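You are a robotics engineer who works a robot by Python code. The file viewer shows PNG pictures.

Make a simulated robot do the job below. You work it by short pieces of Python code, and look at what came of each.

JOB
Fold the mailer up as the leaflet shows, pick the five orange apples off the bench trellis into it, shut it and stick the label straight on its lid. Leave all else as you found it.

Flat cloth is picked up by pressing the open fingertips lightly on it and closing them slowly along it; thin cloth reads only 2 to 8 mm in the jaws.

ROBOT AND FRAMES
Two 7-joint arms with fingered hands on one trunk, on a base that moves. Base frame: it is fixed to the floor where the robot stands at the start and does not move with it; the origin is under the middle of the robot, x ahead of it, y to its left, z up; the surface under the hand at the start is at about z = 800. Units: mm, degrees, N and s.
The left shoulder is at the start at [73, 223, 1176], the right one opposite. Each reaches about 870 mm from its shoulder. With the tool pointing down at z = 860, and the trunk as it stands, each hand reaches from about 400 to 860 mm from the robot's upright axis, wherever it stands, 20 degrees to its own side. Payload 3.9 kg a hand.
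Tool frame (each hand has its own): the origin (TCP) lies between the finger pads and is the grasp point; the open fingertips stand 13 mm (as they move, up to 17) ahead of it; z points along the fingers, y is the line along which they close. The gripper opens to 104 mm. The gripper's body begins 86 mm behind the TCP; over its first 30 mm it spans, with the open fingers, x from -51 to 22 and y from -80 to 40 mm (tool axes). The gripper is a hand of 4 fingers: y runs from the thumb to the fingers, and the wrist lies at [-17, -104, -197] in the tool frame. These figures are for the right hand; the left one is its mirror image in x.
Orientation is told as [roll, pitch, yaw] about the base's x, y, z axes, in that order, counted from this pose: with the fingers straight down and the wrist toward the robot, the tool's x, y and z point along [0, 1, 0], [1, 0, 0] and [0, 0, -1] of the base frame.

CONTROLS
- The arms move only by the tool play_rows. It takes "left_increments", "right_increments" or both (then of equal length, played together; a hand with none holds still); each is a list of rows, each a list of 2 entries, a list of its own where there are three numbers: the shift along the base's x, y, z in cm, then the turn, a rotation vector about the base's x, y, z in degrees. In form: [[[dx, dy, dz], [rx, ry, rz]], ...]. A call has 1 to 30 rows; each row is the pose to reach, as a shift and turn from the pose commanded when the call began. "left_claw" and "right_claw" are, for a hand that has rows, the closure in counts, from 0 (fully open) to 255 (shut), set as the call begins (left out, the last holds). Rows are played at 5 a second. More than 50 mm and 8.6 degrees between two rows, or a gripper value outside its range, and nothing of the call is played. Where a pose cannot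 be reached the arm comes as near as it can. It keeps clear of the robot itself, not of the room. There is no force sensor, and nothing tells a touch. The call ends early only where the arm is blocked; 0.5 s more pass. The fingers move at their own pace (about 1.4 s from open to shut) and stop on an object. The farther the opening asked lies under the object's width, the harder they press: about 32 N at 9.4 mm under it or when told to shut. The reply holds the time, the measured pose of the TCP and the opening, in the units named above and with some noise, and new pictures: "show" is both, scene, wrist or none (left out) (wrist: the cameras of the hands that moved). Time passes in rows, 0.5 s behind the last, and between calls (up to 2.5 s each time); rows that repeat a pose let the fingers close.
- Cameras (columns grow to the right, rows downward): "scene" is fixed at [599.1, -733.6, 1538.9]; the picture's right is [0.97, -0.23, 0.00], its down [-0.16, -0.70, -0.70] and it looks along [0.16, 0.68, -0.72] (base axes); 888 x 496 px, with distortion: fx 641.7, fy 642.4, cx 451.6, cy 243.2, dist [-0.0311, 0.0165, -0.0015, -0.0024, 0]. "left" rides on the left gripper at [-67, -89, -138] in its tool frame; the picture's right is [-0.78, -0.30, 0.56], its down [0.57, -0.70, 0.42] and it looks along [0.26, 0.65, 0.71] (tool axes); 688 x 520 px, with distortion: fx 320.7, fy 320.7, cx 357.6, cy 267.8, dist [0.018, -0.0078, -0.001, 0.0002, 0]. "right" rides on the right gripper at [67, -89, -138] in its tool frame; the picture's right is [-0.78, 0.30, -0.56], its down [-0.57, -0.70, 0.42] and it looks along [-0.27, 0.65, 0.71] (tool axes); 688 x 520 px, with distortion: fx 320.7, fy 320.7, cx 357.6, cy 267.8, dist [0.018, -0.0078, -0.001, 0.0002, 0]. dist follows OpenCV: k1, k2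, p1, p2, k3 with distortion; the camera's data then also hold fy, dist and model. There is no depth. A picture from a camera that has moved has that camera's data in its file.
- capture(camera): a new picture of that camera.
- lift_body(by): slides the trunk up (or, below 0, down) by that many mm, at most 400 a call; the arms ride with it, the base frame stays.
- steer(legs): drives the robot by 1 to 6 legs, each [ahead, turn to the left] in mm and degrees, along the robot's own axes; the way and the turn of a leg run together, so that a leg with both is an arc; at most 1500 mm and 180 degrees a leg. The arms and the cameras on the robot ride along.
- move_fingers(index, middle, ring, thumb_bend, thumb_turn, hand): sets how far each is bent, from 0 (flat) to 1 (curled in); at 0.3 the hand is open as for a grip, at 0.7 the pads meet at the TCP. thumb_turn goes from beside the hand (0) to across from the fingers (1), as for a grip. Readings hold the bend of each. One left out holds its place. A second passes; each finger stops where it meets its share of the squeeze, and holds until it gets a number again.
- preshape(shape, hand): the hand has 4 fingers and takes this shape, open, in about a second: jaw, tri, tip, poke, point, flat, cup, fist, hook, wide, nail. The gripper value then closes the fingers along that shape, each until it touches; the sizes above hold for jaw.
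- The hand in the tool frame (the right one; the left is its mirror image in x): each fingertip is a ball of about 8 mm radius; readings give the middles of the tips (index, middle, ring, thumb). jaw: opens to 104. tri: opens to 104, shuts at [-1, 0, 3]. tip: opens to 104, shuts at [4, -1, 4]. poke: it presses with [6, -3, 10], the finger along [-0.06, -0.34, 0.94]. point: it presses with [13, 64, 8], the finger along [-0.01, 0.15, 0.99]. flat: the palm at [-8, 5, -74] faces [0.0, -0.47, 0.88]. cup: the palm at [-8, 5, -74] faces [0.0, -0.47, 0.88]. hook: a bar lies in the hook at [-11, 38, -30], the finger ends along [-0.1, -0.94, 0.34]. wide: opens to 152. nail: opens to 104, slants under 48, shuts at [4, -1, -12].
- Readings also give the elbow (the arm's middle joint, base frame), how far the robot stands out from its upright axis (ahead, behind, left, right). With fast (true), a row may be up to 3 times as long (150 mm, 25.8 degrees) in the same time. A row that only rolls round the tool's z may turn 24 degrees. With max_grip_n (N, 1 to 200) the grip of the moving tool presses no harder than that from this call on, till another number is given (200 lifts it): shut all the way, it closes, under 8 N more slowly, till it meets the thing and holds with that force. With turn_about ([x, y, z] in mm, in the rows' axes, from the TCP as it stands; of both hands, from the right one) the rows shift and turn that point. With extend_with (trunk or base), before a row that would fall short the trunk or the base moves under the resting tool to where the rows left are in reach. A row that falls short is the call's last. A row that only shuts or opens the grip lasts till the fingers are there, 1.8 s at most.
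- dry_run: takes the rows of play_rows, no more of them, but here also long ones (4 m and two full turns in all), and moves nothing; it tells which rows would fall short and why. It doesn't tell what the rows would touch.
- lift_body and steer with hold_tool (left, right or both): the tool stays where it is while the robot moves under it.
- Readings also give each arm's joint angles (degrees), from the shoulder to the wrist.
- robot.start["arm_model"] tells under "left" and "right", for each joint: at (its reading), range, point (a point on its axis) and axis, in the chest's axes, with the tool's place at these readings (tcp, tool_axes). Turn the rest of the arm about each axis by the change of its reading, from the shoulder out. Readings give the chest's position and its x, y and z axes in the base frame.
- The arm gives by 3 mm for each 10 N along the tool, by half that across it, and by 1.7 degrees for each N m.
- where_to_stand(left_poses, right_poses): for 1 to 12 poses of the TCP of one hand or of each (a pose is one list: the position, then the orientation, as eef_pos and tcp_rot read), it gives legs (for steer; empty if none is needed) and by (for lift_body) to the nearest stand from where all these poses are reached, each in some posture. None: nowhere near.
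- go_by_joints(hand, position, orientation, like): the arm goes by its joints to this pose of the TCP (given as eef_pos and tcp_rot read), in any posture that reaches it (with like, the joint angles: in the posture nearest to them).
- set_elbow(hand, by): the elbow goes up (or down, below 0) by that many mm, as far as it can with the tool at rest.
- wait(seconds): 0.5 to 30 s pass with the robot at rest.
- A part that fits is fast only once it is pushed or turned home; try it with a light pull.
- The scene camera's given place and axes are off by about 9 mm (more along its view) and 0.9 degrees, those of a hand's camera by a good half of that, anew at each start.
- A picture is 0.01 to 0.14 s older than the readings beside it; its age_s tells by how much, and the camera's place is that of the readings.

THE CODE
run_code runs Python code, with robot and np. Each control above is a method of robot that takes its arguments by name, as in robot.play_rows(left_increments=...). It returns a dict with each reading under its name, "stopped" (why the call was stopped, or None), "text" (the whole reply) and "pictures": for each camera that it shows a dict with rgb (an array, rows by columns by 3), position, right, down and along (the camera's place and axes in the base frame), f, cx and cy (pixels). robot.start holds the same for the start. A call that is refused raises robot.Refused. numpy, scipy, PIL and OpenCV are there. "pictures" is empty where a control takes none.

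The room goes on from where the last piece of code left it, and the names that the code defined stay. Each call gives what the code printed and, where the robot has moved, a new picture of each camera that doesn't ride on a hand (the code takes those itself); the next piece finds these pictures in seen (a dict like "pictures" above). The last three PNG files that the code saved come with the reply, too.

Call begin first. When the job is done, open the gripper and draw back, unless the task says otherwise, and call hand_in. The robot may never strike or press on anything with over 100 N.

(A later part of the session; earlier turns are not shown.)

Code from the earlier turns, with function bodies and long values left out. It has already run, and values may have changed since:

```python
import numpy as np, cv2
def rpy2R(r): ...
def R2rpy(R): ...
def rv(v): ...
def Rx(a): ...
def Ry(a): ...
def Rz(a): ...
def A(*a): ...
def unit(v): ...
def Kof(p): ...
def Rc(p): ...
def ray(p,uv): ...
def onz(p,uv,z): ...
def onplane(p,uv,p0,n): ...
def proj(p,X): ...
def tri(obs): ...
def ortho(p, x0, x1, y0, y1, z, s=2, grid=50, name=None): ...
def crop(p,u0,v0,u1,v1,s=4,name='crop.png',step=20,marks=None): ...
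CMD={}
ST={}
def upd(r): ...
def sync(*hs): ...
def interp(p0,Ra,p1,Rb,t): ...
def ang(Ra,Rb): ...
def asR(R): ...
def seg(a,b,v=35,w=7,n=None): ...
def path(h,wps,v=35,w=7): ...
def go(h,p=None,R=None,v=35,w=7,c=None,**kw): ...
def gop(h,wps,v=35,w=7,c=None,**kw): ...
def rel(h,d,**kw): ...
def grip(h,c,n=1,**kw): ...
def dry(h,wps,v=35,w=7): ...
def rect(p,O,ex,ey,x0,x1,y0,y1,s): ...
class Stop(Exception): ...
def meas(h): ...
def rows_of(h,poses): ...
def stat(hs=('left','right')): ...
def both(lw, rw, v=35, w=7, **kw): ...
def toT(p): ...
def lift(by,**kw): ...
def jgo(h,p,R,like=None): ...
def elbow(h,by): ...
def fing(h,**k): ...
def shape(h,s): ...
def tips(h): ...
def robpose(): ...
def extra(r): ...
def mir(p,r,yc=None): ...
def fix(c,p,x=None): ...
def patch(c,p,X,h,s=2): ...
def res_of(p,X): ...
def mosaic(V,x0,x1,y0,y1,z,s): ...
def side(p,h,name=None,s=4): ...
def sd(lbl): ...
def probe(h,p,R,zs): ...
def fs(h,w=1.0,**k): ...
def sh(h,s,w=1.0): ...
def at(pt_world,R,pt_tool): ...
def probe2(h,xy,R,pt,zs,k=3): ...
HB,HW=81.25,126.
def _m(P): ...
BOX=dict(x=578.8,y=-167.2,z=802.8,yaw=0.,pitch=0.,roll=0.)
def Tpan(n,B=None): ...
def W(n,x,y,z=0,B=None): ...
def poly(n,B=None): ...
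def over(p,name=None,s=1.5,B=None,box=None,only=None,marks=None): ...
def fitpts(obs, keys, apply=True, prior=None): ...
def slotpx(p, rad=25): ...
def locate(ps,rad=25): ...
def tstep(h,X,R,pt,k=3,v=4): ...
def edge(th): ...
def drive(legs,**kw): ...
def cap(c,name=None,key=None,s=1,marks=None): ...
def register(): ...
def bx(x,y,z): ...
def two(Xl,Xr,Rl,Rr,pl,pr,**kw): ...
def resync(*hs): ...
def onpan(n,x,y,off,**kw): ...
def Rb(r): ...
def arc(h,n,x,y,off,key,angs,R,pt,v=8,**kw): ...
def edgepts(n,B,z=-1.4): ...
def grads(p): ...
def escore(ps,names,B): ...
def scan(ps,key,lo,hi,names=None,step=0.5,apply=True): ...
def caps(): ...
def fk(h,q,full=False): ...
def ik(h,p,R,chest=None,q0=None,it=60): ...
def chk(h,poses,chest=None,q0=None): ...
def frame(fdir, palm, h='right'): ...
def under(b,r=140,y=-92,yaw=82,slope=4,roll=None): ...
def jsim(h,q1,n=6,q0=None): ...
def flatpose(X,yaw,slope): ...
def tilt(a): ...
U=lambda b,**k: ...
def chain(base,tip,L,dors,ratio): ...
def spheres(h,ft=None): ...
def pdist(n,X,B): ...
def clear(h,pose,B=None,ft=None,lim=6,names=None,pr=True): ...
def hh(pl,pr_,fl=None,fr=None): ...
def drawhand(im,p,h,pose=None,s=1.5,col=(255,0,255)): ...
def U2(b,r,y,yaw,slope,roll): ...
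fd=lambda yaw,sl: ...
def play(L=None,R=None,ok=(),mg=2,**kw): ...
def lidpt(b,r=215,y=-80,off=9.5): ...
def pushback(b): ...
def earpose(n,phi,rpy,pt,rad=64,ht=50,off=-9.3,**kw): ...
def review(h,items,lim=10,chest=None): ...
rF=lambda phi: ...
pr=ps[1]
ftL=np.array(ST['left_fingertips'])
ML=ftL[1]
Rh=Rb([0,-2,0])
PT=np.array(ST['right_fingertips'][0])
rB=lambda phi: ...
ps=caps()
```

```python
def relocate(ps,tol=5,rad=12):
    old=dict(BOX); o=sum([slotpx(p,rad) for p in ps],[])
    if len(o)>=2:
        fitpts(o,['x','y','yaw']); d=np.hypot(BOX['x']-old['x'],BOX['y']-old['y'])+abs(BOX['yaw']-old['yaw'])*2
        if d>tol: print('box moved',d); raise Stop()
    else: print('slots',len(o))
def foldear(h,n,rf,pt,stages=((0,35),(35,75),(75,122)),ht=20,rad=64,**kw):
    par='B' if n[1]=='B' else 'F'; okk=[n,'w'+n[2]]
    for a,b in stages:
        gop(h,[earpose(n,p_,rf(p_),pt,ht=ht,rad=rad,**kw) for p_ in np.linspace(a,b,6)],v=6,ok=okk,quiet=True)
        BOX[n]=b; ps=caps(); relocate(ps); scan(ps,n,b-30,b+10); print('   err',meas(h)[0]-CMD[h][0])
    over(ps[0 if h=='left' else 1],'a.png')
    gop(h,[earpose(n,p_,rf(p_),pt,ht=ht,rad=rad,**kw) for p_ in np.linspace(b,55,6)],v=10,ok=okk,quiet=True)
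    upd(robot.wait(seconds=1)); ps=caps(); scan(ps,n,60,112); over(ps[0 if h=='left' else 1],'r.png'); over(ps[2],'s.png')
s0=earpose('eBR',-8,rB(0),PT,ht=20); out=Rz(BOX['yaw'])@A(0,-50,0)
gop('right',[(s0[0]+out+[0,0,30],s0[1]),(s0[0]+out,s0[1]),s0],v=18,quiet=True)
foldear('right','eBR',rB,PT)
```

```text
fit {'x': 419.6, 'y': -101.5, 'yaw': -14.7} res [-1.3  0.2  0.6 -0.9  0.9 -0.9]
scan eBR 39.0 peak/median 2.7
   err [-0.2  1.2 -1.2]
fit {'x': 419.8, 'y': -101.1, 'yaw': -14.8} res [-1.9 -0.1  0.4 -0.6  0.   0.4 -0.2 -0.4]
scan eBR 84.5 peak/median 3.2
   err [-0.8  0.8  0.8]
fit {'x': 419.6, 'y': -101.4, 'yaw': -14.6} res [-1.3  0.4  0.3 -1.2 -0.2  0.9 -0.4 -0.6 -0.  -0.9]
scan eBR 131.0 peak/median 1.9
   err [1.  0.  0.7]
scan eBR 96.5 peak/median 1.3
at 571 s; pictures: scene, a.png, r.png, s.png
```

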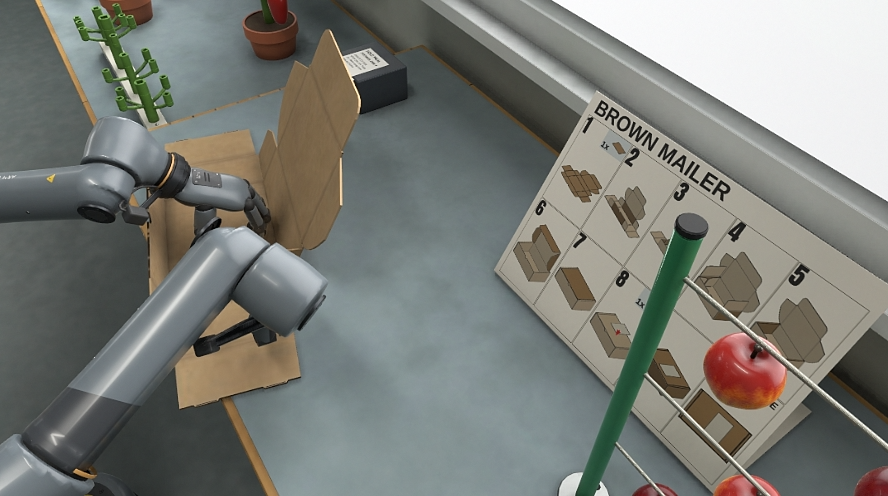

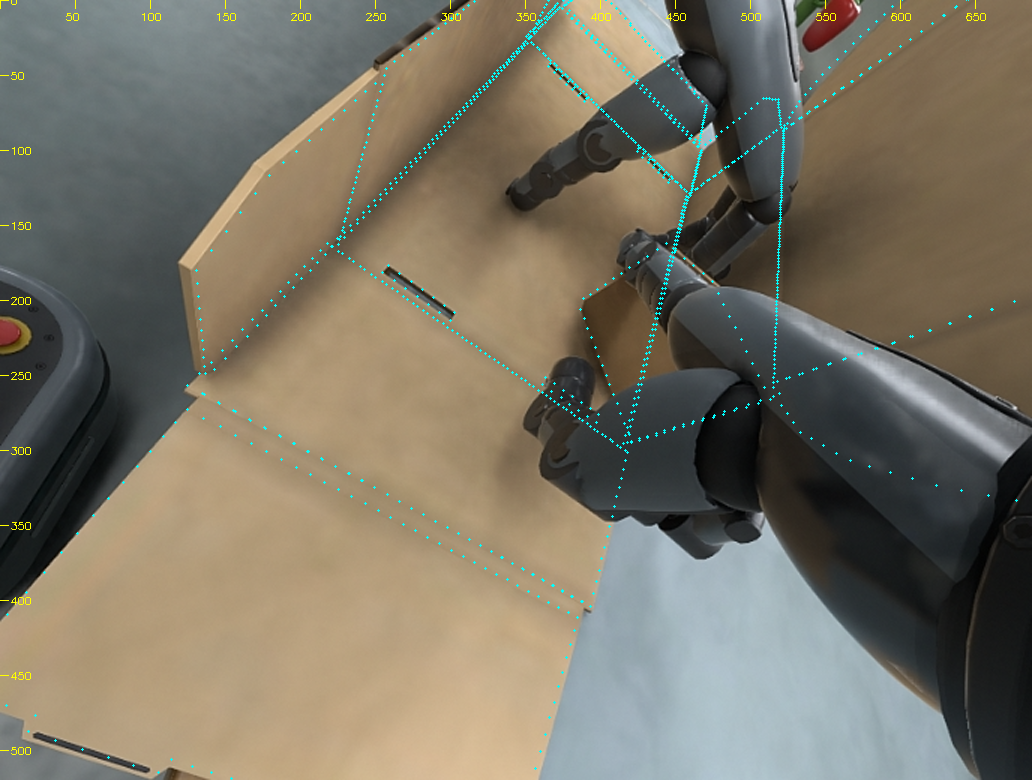

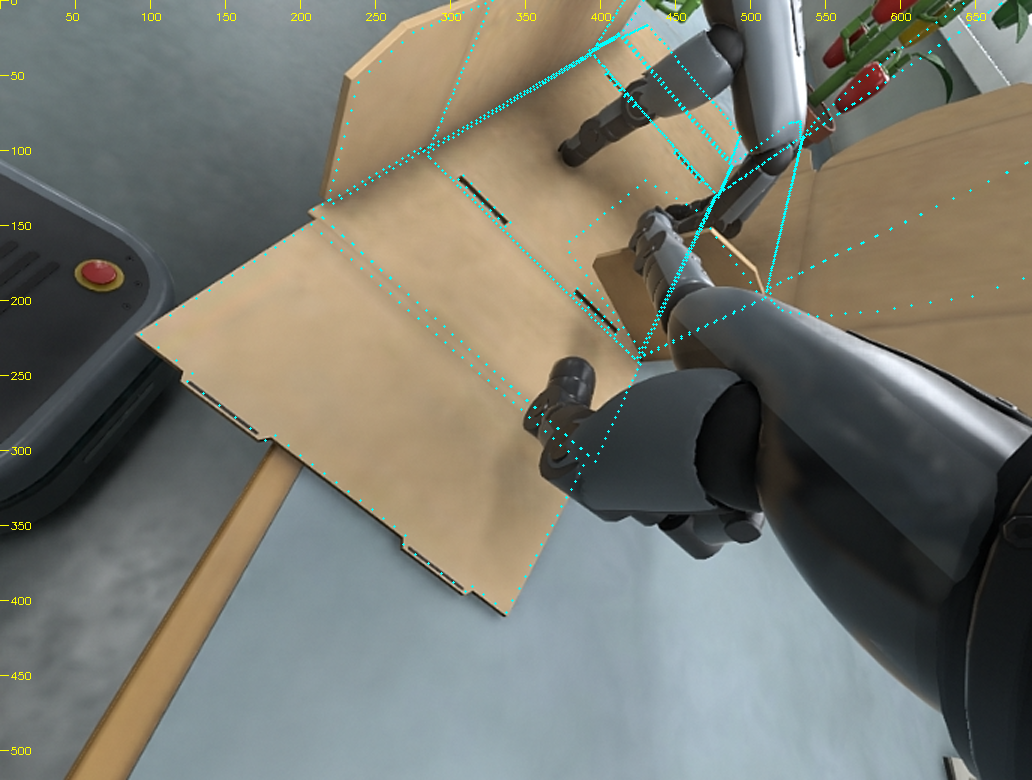

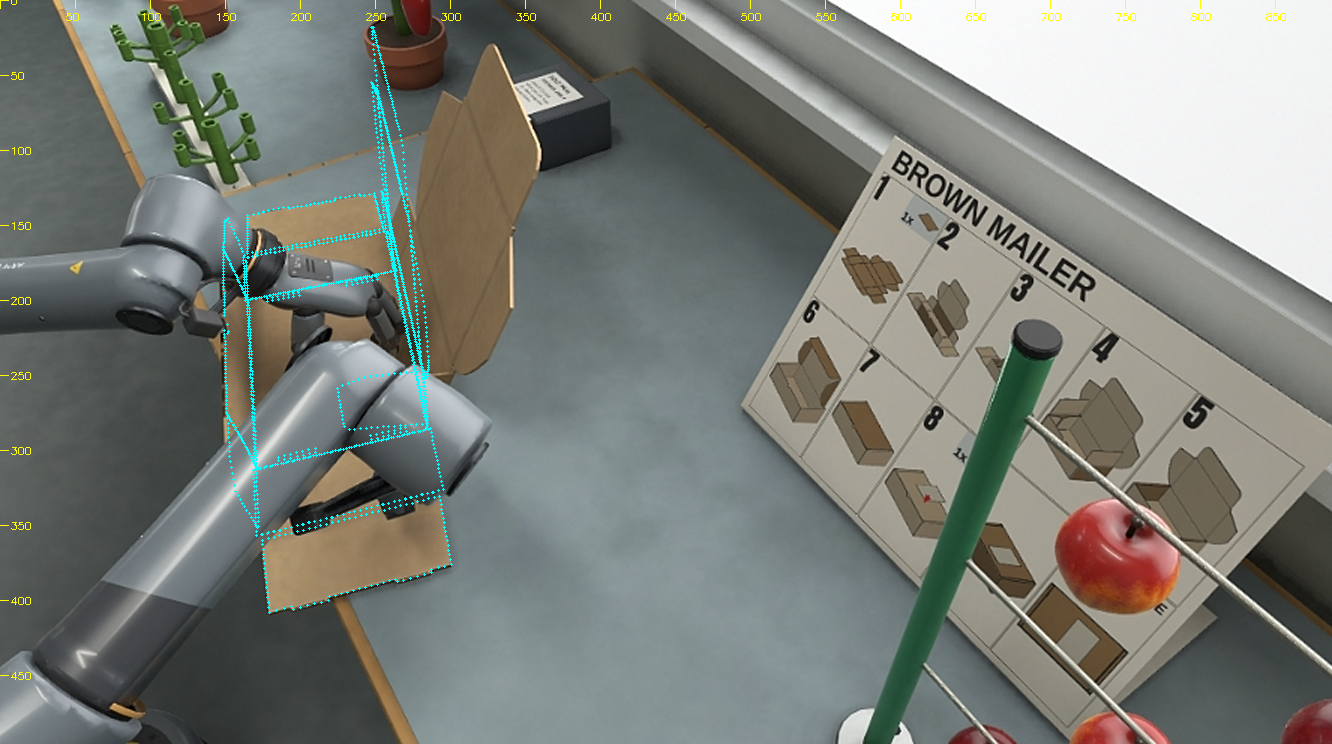

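```python
print(tips('right'),ST['right_fingertips'])
rel('right',Rz(BOX['yaw'])@A(-25,-70,35),v=12,ok='all',quiet=True); upd(robot.wait(seconds=2))
ps=caps(); scan(ps,'B',45,100,['lid','tuck','wL','wR','eBL']); scan(ps,'eBR',50,125); over(ps[1],'r.png'); over(ps[2],'s.png');
```

```text
[[ 408.3 -242.7  871. ]
 [ 422.1 -363.3  881.6]
 [ 440.3 -368.4  888.6]
 [ 398.3 -324.4  849.8]] [[19.5, 110.9, -52.9], [-11.1, -7.0, -55.7], [-29.9, -9.9, -62.4], [18.1, 30.2, -26.4]]
scan B 74.5 peak/median 2.7
scan eBR 78.5 peak/median 3.2
at 575 s; pictures: scene, r.png, s.png
```

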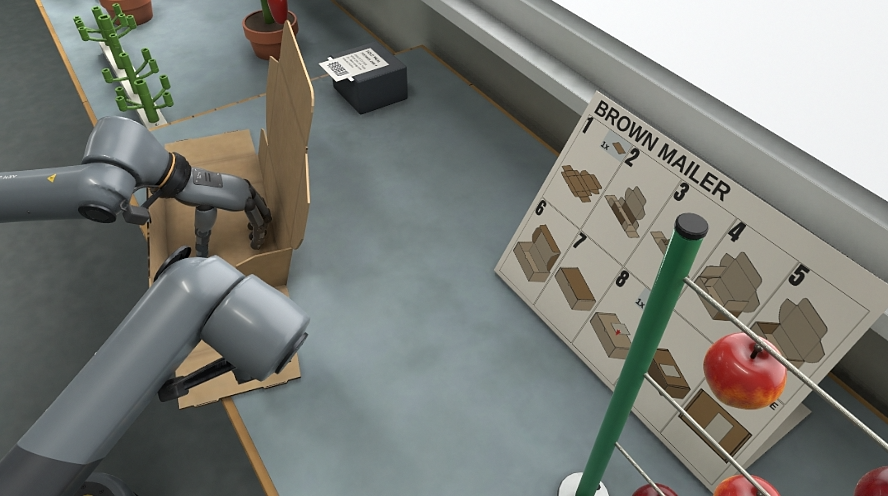

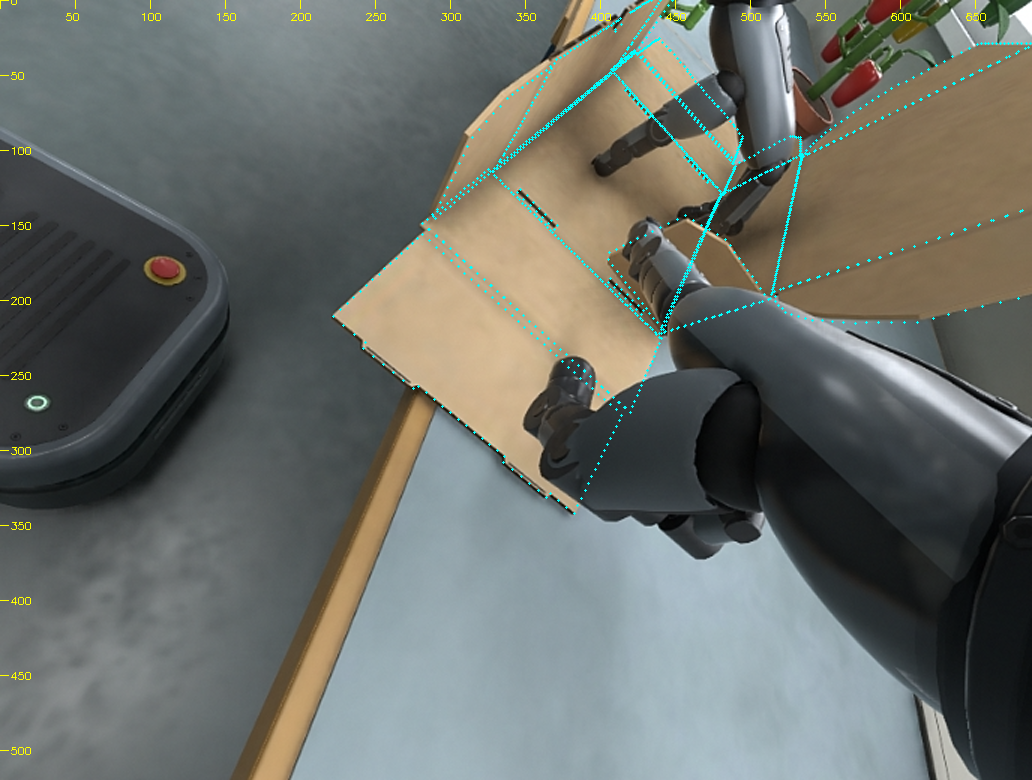

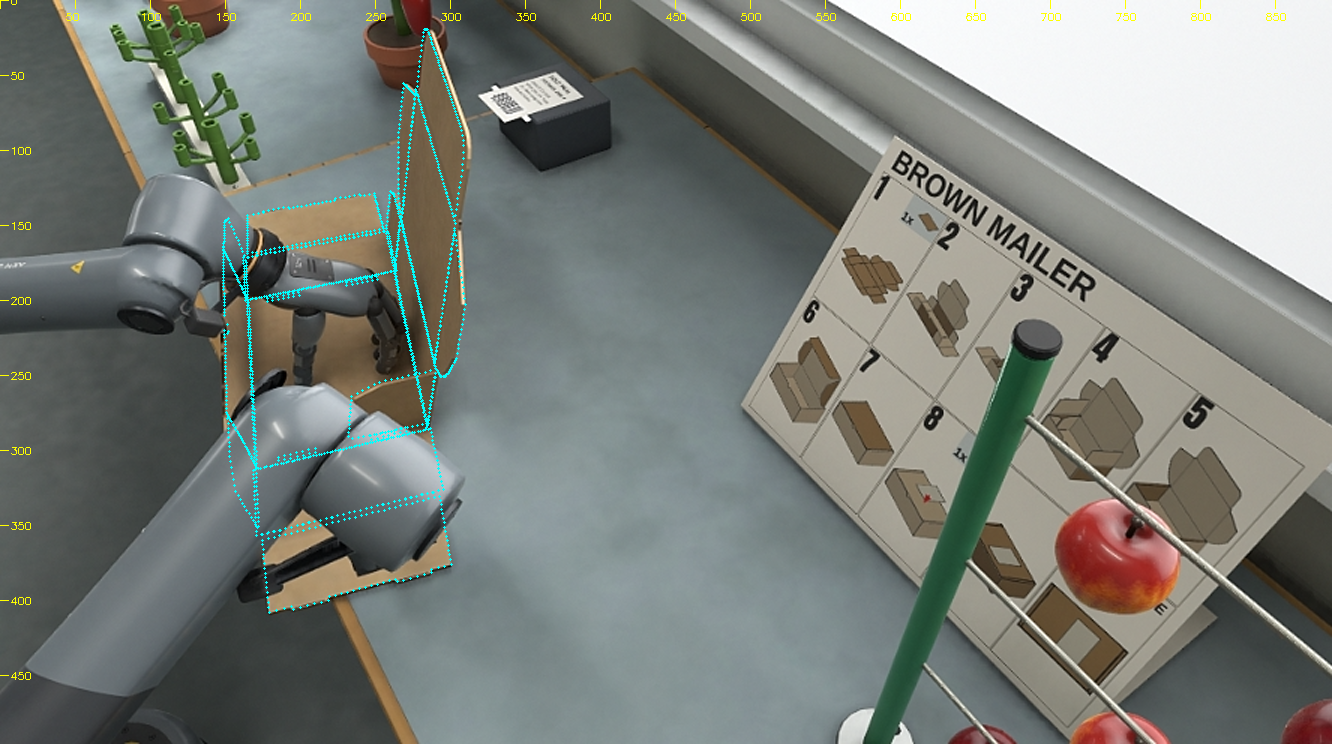

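```python
print(ST['right_fingertips'],ST['right_bend'])
sh('right','point',1.5); PT=np.array(ST['right_fingertips'][0])
rF=lambda phi:[0,-14,58+phi*0.2]
review('right',[(earpose('eFR',p_,rF(p_),PT,ht=24,F=88),{'eFR':max(p_,0),'F':88}) for p_ in (-10,0,20,45,70,90,110,125)])
```

```text
[[18.4, 108.7, -48.2], [-11.1, -7.0, -55.7], [-29.9, -9.9, -62.4], [18.1, 30.2, -26.4]] [0.0, 1.0, 1.0, 1.0, 0.88]
point [0.29, 1.0, 1.0, 0.99, 0.88] [[11.7, 59.1, 2.6], [-11.1, -7.0, -55.7], [-29.9, -9.9, -62.4], [18.1, 30.2, -26.4]]
{'eFR': 0, 'F': 88}  | L.cam-R.idx1=119 | q [-30  23 -26 135  23 -49 -21] 
{'eFR': 0, 'F': 88} eFR:idx3=0 | L.cam-R.idx1=118 | q [-25  32 -27 134  27 -46 -15] 
{'eFR': 20, 'F': 88} eFR:idx3=0 | L.cam-R.idx1=114 | q [-17  38 -27 130  37 -45 -16] 
{'eFR': 45, 'F': 88} eFR:idx3=0 | L.cam-R.idx1=105 | q [ -8  42 -28 125  47 -45 -19] 
{'eFR': 70, 'F': 88} eFR:idx3=0 | L.cam-R.idx1=92 | q [  0  42 -30 119  54 -46 -24] 
{'eFR': 90, 'F': 88} eFR:idx3=0 | L.th1-R.idx3=77 | q [  6  41 -32 115  59 -47 -27] 
{'eFR': 110, 'F': 88} eFR:idx3=0 | L.th2-R.idx3=56 | q [ 11  40 -35 112  62 -49 -30] 
{'eFR': 125, 'F': 88} eFR:idx3=0 eBR:ring1=3 | L.th2-R.idx3=40 | q [ 14  38 -37 110  63 -49 -32]
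at 577 s; pictures: scene
```

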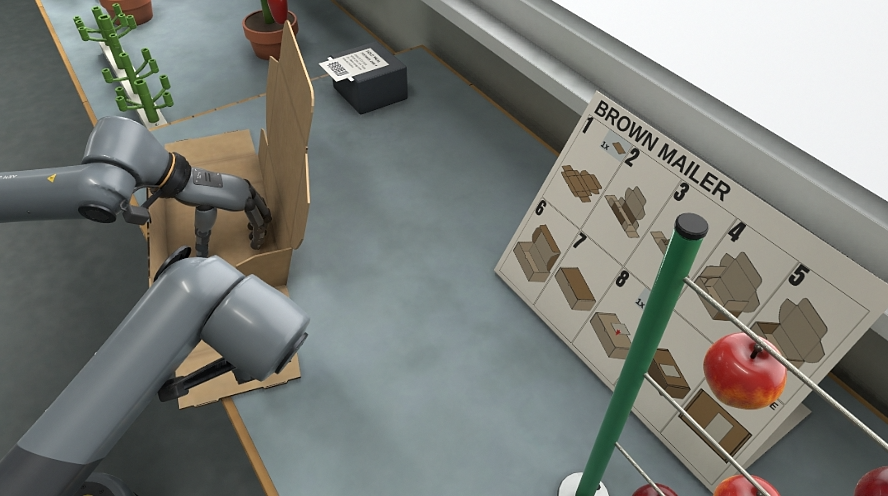

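```python
rF=lambda phi:[0,-12,58+phi*0.1]
review('right',[(earpose('eFR',p_,rF(p_),PT,ht=14,F=88),{'eFR':max(p_,0),'F':88}) for p_ in (-10,45,90,125)])
s0=earpose('eFR',-10,rF(0),PT,ht=14); out=Rz(BOX['yaw'])@A(-15,-60,0)
gop('right',[at(bx(-40,-300,900),Rb([0,-5,75]),PT),(s0[0]+out+[0,0,60],s0[1]),(s0[0]+out,s0[1]),s0],v=18,quiet=True)
foldear('right','eFR',rF,PT,ht=14,stages=((0,35),(35,75),(75,124)))
print(ST['right_fingertips'])
```

```text
{'eFR': 0, 'F': 88}  | L.cam-R.idx1=123 | q [-28  22 -26 133  24 -51 -21] 
{'eFR': 45, 'F': 88} eFR:idx3=0 SR:idx3=7 table:idx3=9 | L.cam-R.idx1=106 | q [-13  28 -23 125  37 -54 -22] 
{'eFR': 90, 'F': 88} eFR:idx3=0 SR:idx3=8 base:idx3=8 | L.cam-R.idx1=78 | q [ -2  28 -27 117  40 -54 -22] 
{'eFR': 125, 'F': 88} eFR:idx3=0 base:idx3=7 | L.th2-R.idx3=42 | q [  3  27 -32 114  40 -54 -21] 
fit {'x': 419.8, 'y': -102.8, 'yaw': -14.7} res [ 0.1  0.   0.1 -0.2 -0.4 -0.9]
scan eFR 35.0 peak/median 2.7
   err [-0.2 -0.2  0.5]
fit {'x': 419.8, 'y': -102.8, 'yaw': -14.7} res [-0.3 -0.   0.1 -0.4 -0.7 -0.8]
scan eFR 81.0 peak/median 2.7
   err [-0.1  0.8 -0.7]
fit {'x': 419.3, 'y': -102.7, 'yaw': -14.7} res [-0.1  0.3  0.9 -0.1  1.5 -0.9 -0.3 -0.8]
scan eFR 126.5 peak/median 2.5
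   err [-0.1  0.8  0.6]
scan eFR 84.5 peak/median 2.4
[[12.8, 63.8, 0.3], [-11.1, -7.0, -55.7], [-29.9, -9.9, -62.4], [18.1, 30.2, -26.4]]
at 595 s; pictures: scene, a.png, r.png, s.png
```

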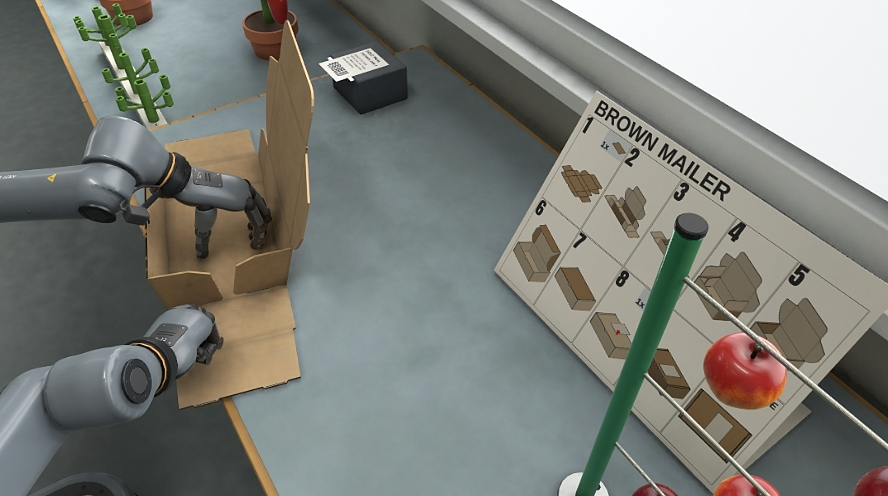

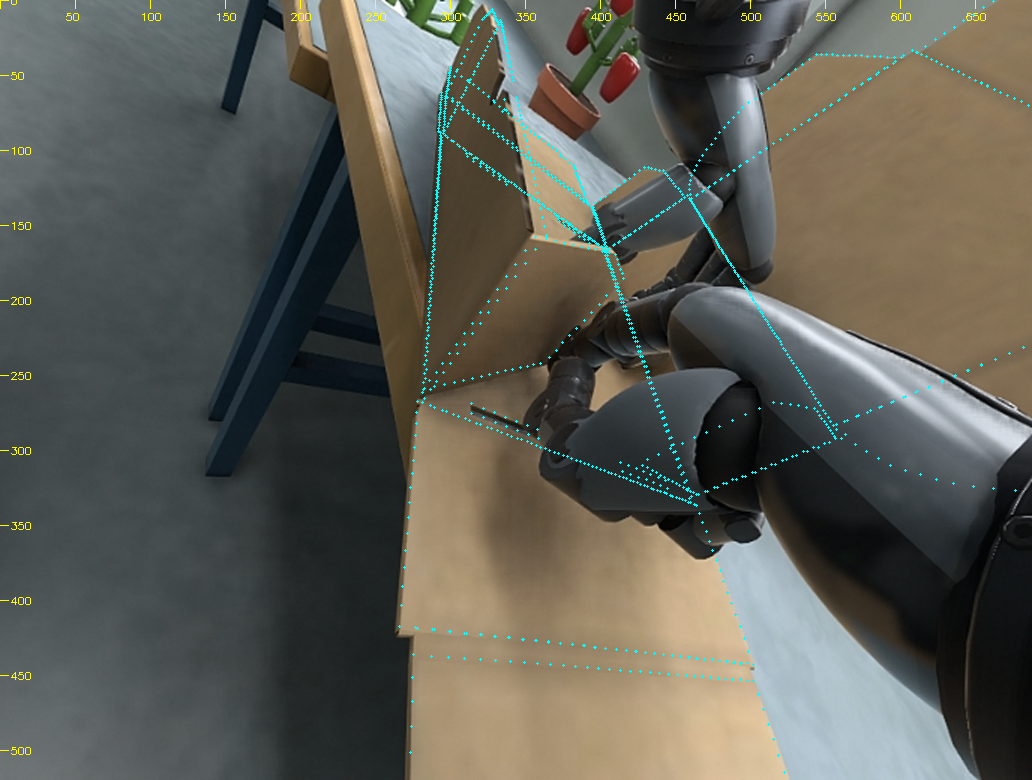

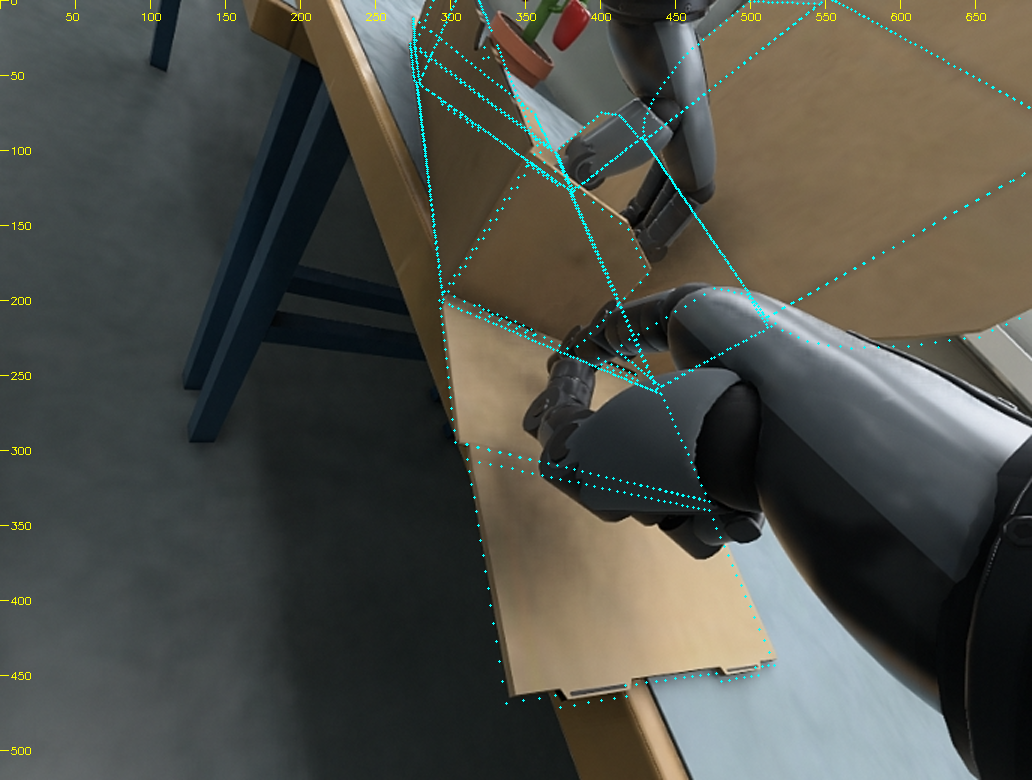

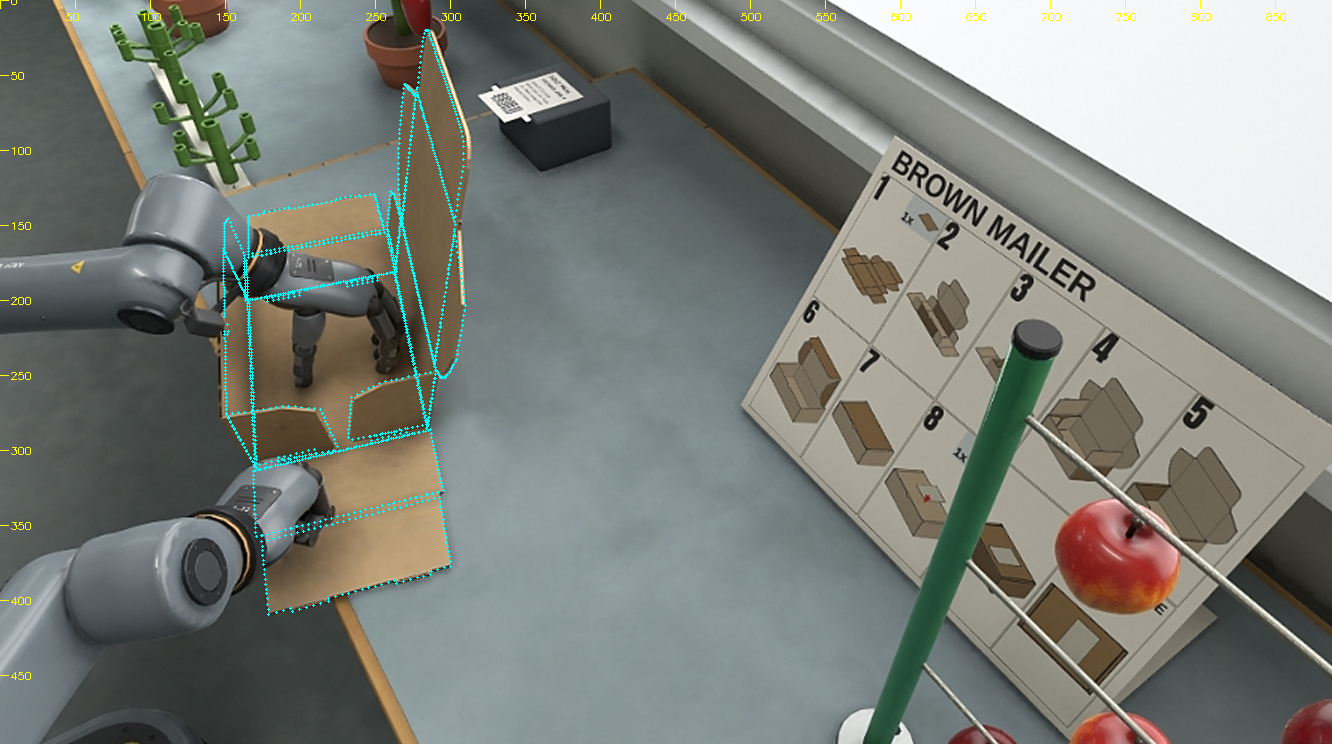

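```python
rel('right',Rz(BOX['yaw'])@A(-20,-60,60),v=15,quiet=True)
rel('left',[0,0,9],v=4,ok='all',quiet=True); rel('left',Rz(BOX['yaw'])@A(-20,0,8),v=8,ok='all',quiet=True); rel('left',[0,0,110],v=15,quiet=True)
go('left',[330,90,960],[0,-5,-20],v=25,quiet=True)
sh('right','flat',0.5); sh('right','jaw',1.0); grip('right',120,quiet=True); resync()
ps=caps(); locate(ps,10)
G=W('F',-HB-55,-45,-1.4); Rg=Rb([0,0,0])
gop('right',[([CMD['right'][0][0],CMD['right'][0][1],930],None),(G+[0,0,70],Rg),(G,Rg)],v=18)
grip('right',255,n=4,max_grip_n=35,ok=['F'])
def carry(h,x,y,yaw,dz=6,v=10):
    p0,R0_=CMD[h]; c0=A(BOX['x'],BOX['y'],0); y0=BOX['yaw']; w=[]
    for t in np.linspace(0,1,7):
        Q=Rz((yaw-y0)*t); w.append((c0+(A(x,y,0)-c0)*t+Q@(p0-c0)+[0,0,dz],Q@R0_))
    w.append((w[-1][0]-[0,0,dz],w[-1][1]))
    gop(h,w,v=v,w=2.5,ok='all'); BOX.update(x=x,y=y,yaw=yaw)
carry('right',450,-200,8)
grip('right',120,n=3,max_grip_n=200,ok='all',quiet=True); rel('right',[0,0,70],v=15,ok='all',quiet=True)
ps=caps(); locate(ps,25); scan(ps,'B',60,100,['lid','tuck','wL','wR','eBL']); over(ps[2],'s.png');
```

```text
flat [0.01, 0.0, 0.01, 0.7, 0.0] [[15.8, 94.8, -24.2], [-10.8, 106.0, -19.1], [-38.3, 96.6, -24.4], [41.1, 55.3, -47.9]]
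jaw [0.31, 0.3, 0.3, 0.35, 0.98] [[12.0, 58.5, 3.1], [-11.3, 60.5, 3.7], [-34.7, 60.1, -0.1], [-0.3, -59.4, 1.3]]
resync left [-0.1 -0.2  0.4]
resync right [1.4 0.4 0.4]
fit {'x': 419.5, 'y': -102.5, 'yaw': -14.4} res [ 0.1  0.4  0.6  0.3  0.1  0.5 -0.4  0.   0.8 -0.3  0.2 -0.9]
fit {'x': 419.6, 'y': -102.6, 'yaw': -14.4} res [ 0.1  0.4  0.6  0.4  0.   0.5 -0.4  0.   0.8 -0.2  0.2 -0.9]
  R p=[ 326.8 -126.7  856.5] rpy=[  0.    0.  -14.2] err=[-0.5 -1.4 -0. ] aerr=0.2 gap=53.6 j=[55, 24, -86, 109, 20, -97, 111] elb=[187, -465, 1072] t=613.4
  R p=[ 326.9 -126.2  856.5] rpy=[  0.    0.  -14.4] err=[-0.3 -0.9 -0. ] aerr=0.0 gap=0.0 j=[55, 24, -86, 109, 20, -98, 111] elb=[189, -463, 1071] t=616.6
  R p=[ 371.2 -255.5  856.5] rpy=[-0.1 -0.2  7.8] err=[-2.   0.8 -0. ] aerr=0.3 gap=0.0 j=[53, 55, -86, 121, 19, -66, 88] elb=[145, -604, 1136] t=621.2
fit {'x': 449.9, 'y': -204.3, 'yaw': 4.7} res [ 0.3  0.3  0.1  0.4 -0.2  0.5  0.9 -0.4]
fit {'x': 449.8, 'y': -204.2, 'yaw': 4.6} res [ 0.3  0.3  0.1  0.4 -0.2  0.5  0.9 -0.3]
scan B 77.0 peak/median 3.4
at 625 s; pictures: scene, s.png
```

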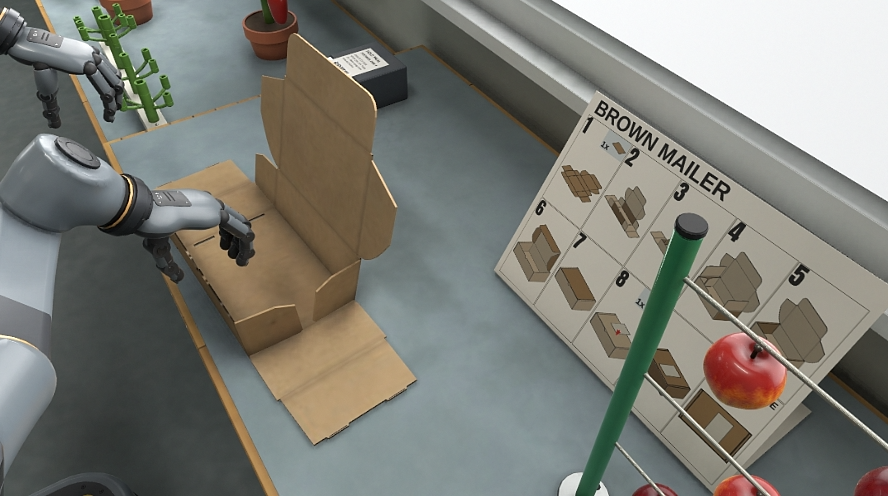

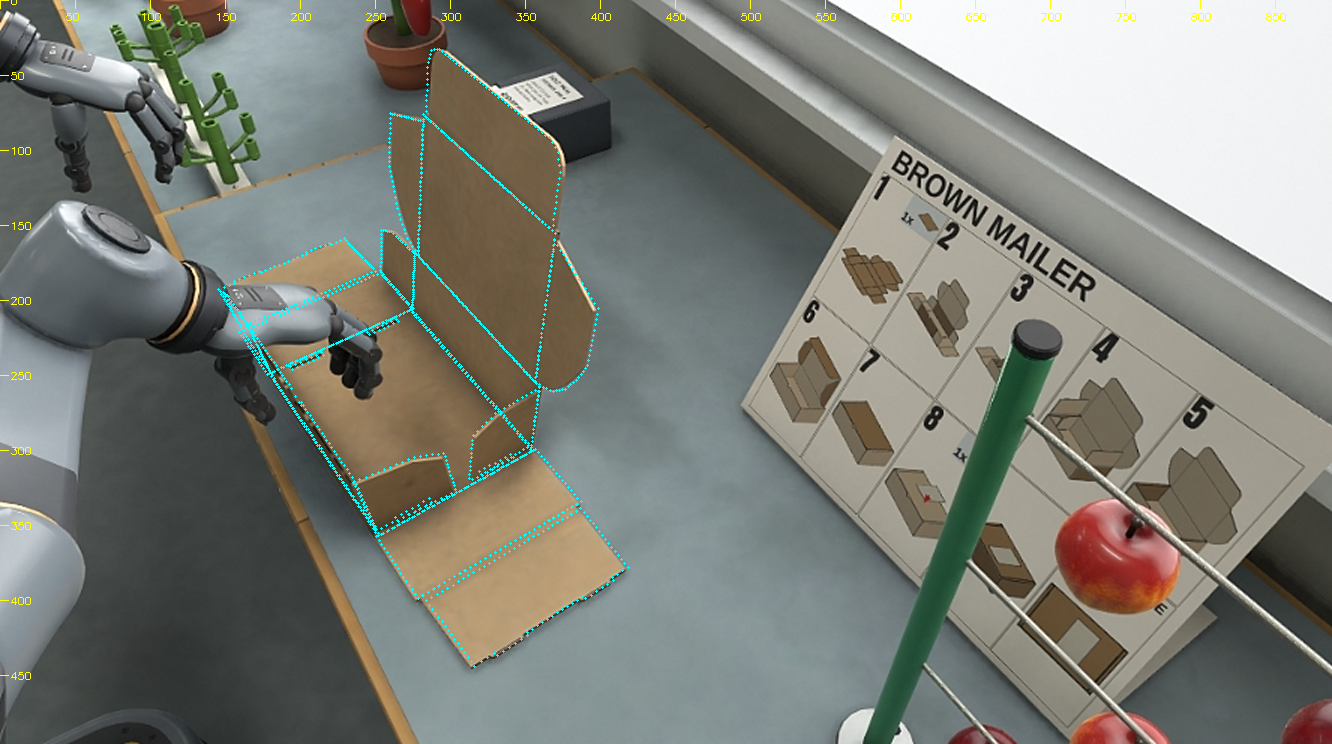

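```python
sh('left','point',1.5); PTL=np.array(ST['left_fingertips'][0])
grip('right',90,n=2,ok='all',quiet=True); print(ST['right_fingertips'])
MR=np.array(ST['right_fingertips'][1]); Rh=Rb([0,-2,0])
H=bx(52,8,810.3); clear('right',at(H,Rh,MR),{**BOX,'B':88},None,15)
gop('right',[at(H+[-15,0,110],Rh,MR),at(H+[0,0,12],Rh,MR)],v=15,quiet=True)
go('right',*at(H+[0,0,-6],Rh,MR),v=4,ok=['base'])
rB=lambda phi:[0,-12,100-phi*0.14]
review('left',[(earpose('eBL',p_,rB(p_),PTL,ht=15,B=86),{'eBL':max(p_,0),'B':86}) for p_ in (-12,0,20,45,70,90,110,125)])
review('left',[(earpose('eFL',p_,rF(p_),PTL,ht=14),{'eFL':max(p_,0),'eBL':82}) for p_ in (-10,45,90,125)])
```

```text
point [0.3, 1.0, 1.0, 1.0, 0.88] [[-12.6, 62.9, 0.0], [11.4, -7.0, -56.4], [30.1, -10.6, -61.3], [-17.8, 30.0, -25.8]]
[[10.8, 41.0, 4.5], [-11.5, 40.6, 3.5], [-32.4, 40.7, 1.5], [0.0, -41.8, 2.2]]
    base:th3=-2 table:th3=1 B:mid1=4
  R p=[ 459.4 -182.7  816.4] rpy=[ 0.4 -1.3  4.9] err=[-0.1  1.1 10. ] aerr=0.9 gap=66.9 j=[59, 33, -87, 92, 22, -60, 88] elb=[195, -504, 1104] t=633.6
{'eBL': 0, 'B': 86} table:idx3=7 | L.idx3-R.idx2=145 | q [  66   23  -27    7   91  -88 -112] e=60
{'eBL': 0, 'B': 86} eBL:idx2=0 SL:idx3=8 table:idx3=8 | L.idx3-R.idx2=144 | q [  66   23  -26    7   91  -88 -111] e=45
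{'eBL': 20, 'B': 86} eBL:idx3=0 SL:idx3=7 table:idx3=10 | L.idx3-R.idx2=140 | q [  65   24  -24    7   91  -87 -110] e=19
{'eBL': 45, 'B': 86} eBL:idx3=0 SL:idx3=9 | L.idx3-R.idx2=129 | q [ 169   -1   -8    3  126 -114 -171] e=1072
{'eBL': 70, 'B': 86} eBL:idx3=0 | L.idx3-R.idx2=111 | q [ 169    8  -13    3  161 -114 -171] e=1144
{'eBL': 90, 'B': 86} eBL:idx3=0 | L.idx3-R.idx2=92 | q [ 169   22   -8    3  158 -114 -171] e=1169
{'eBL': 110, 'B': 86} eBL:idx3=0 | L.idx3-R.idx2=71 | q [ 169    0   13    3  163 -114 -171] e=1158
{'eBL': 125, 'B': 86} eBL:idx3=0 | L.idx3-R.idx2=54 | q [ 169  -22    2    3  163 -114 -171] e=1066
{'eFL': 0, 'eBL': 82} table:idx3=7 | L.idx1-R.cam=124 | q [-17  32  -6 122  61 -59 -43] 
{'eFL': 45, 'eBL': 82} eFL:idx3=0 SL:idx3=7 table:idx3=10 | L.idx1-R.cam=117 | q [ -2  36 -10 109  69 -60 -46] 
{'eFL': 90, 'eBL': 82} eFL:idx3=0 SL:idx3=8 base:idx3=9 | L.idx3-R.th1=86 | q [  8  36 -17 102  71 -60 -46] 
{'eFL': 125, 'eBL': 82} eFL:idx3=0 base:idx3=8 | L.idx3-R.th2=48 | q [ 11  36 -22 102  70 -58 -45]
at 634 s; pictures: scene
```

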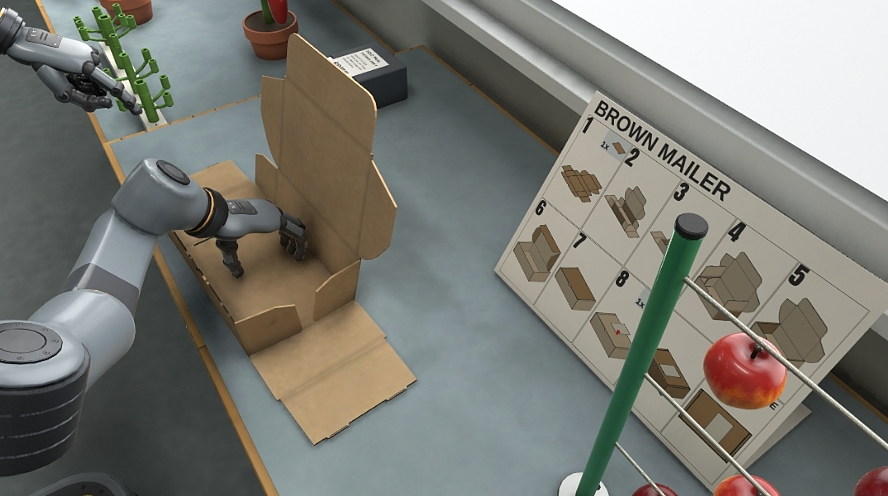

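```python
rel('right',[0,0,3],v=3,ok='all')
rB=lambda phi:[0,-12,70]
review('left',[(earpose('eBL',p_,rB(p_),PTL,ht=15,rad=66,B=b),{'eBL':max(p_,0),'B':b}) for p_,b in ((-12,77),(0,80),(20,86),(45,86),(90,86),(125,86))])
```

```text
R p=[ 458.7 -183.2  817.3] rpy=[ 0.3 -1.3  4.8] err=[-0.8  0.6  7.9] aerr=0.8 gap=66.4 j=[59, 34, -87, 92, 22, -61, 88] elb=[195, -507, 1108] t=634.3
{'eBL': 0, 'B': 77} eBL:idx1=-0 table:idx3=4 | L.idx3-R.idx2=147 | q [ 36  30 -13  56  80 -69 -71] 
{'eBL': 0, 'B': 80} eBL:idx2=-7 table:idx3=7 SL:idx3=8 | L.idx3-R.idx2=147 | q [ 32  33 -14  63  83 -68 -68] 
{'eBL': 20, 'B': 86} eBL:idx2=-1 SL:idx3=7 | L.idx3-R.idx2=142 | q [ 26  36 -16  73  84 -66 -64] 
{'eBL': 45, 'B': 86} eBL:idx3=0 SL:idx3=9 | L.idx3-R.idx2=130 | q [ 21  39 -17  83  83 -63 -59] 
{'eBL': 90, 'B': 86} eBL:idx3=0 | L.idx3-R.idx2=93 | q [ 17  39 -21  92  79 -59 -51] 
{'eBL': 125, 'B': 86} eBL:idx3=0 | L.idx3-R.idx2=54 | q [ 21  36 -25  91  75 -57 -47]
at 634 s; pictures: scene
```

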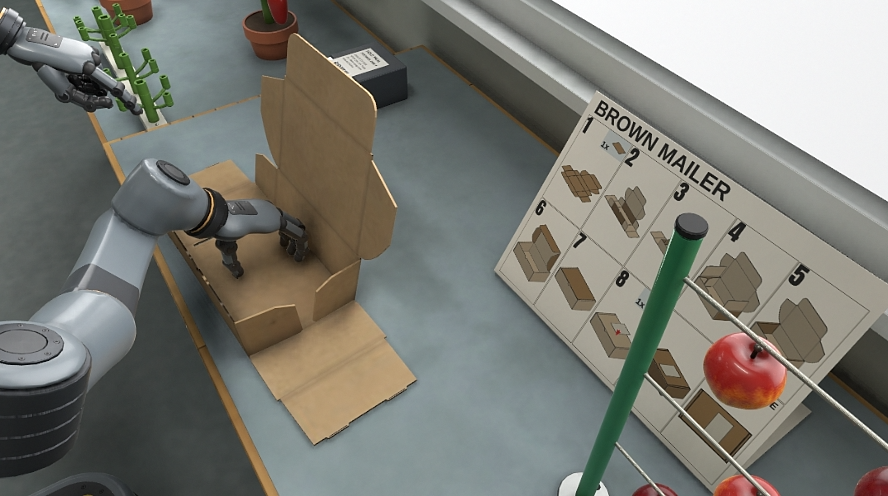

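```python
s0=earpose('eBL',-17,rB(0),PTL,ht=19,rad=66,B=77); out=Rz(BOX['yaw'])@A(0,55,0)
gop('left',[at(bx(0,290,920),Rb([0,-10,-50]),PTL),(s0[0]+out+[0,0,30],s0[1]),(s0[0]+out,s0[1]),s0],v=18,mg=0,quiet=True)
gop('left',[earpose('eBL',p_,rB(p_),PTL,ht=16,rad=66,B=b) for p_,b in ((-8,80),(0,86),(8,88))],v=5,ok=['eBL'],quiet=True)
ps=caps(); relocate(ps); scan(ps,'B',70,100,['lid','tuck','wL','wR','eBR'])
foldear('left','eBL',rB,PTL,ht=15,rad=66,stages=((10,35),(35,75),(75,126)))
ps=caps(); scan(ps,'B',65,100,['lid','tuck','wL','wR','eBR']); scan(ps,'eBL',60,112); over(ps[2],'s.png'); print(ST['left_fingertips'])
```

```text
fit {'x': 448.1, 'y': -204.4, 'yaw': 4.3} res [-0.2 -0.3 -2.2  0.6 -0.7  0.9 -0.3  0.9 -1.2  0.3]
scan B 83.5 peak/median 3.5
fit {'x': 448.5, 'y': -204.7, 'yaw': 4.2} res [ 2.1 -0.9  0.3  0.4  0.1  0.2  0.6 -0.9 -1.2 -0. ]
scan eBL 38.5 peak/median 3.1
   err [ 0.5 -0.6 -0.5]
fit {'x': 448.1, 'y': -204.4, 'yaw': 4.2} res [-3.  -1.5 -0.7  0.6 -0.4  0.3 -1.3  0.4]
scan eBL 75.5 peak/median 2.5
   err [-0.5  0.4 -0.2]
fit {'x': 448.5, 'y': -204.5, 'yaw': 4.3} res [-0.3 -1.1 -0.2 -0.4 -1.   0.2]
scan eBL 124.5 peak/median 2.3
   err [-0.3  1.2 -1.2]
scan eBL 84.5 peak/median 3.3
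scan B 85.0 peak/median 3.5
scan eBL 84.0 peak/median 3.4
[[-12.7, 62.2, 0.0], [11.4, -7.0, -56.4], [30.1, -10.6, -61.3], [-17.8, 30.0, -25.8]]
at 653 s; pictures: scene, a.png, r.png, s.png
```

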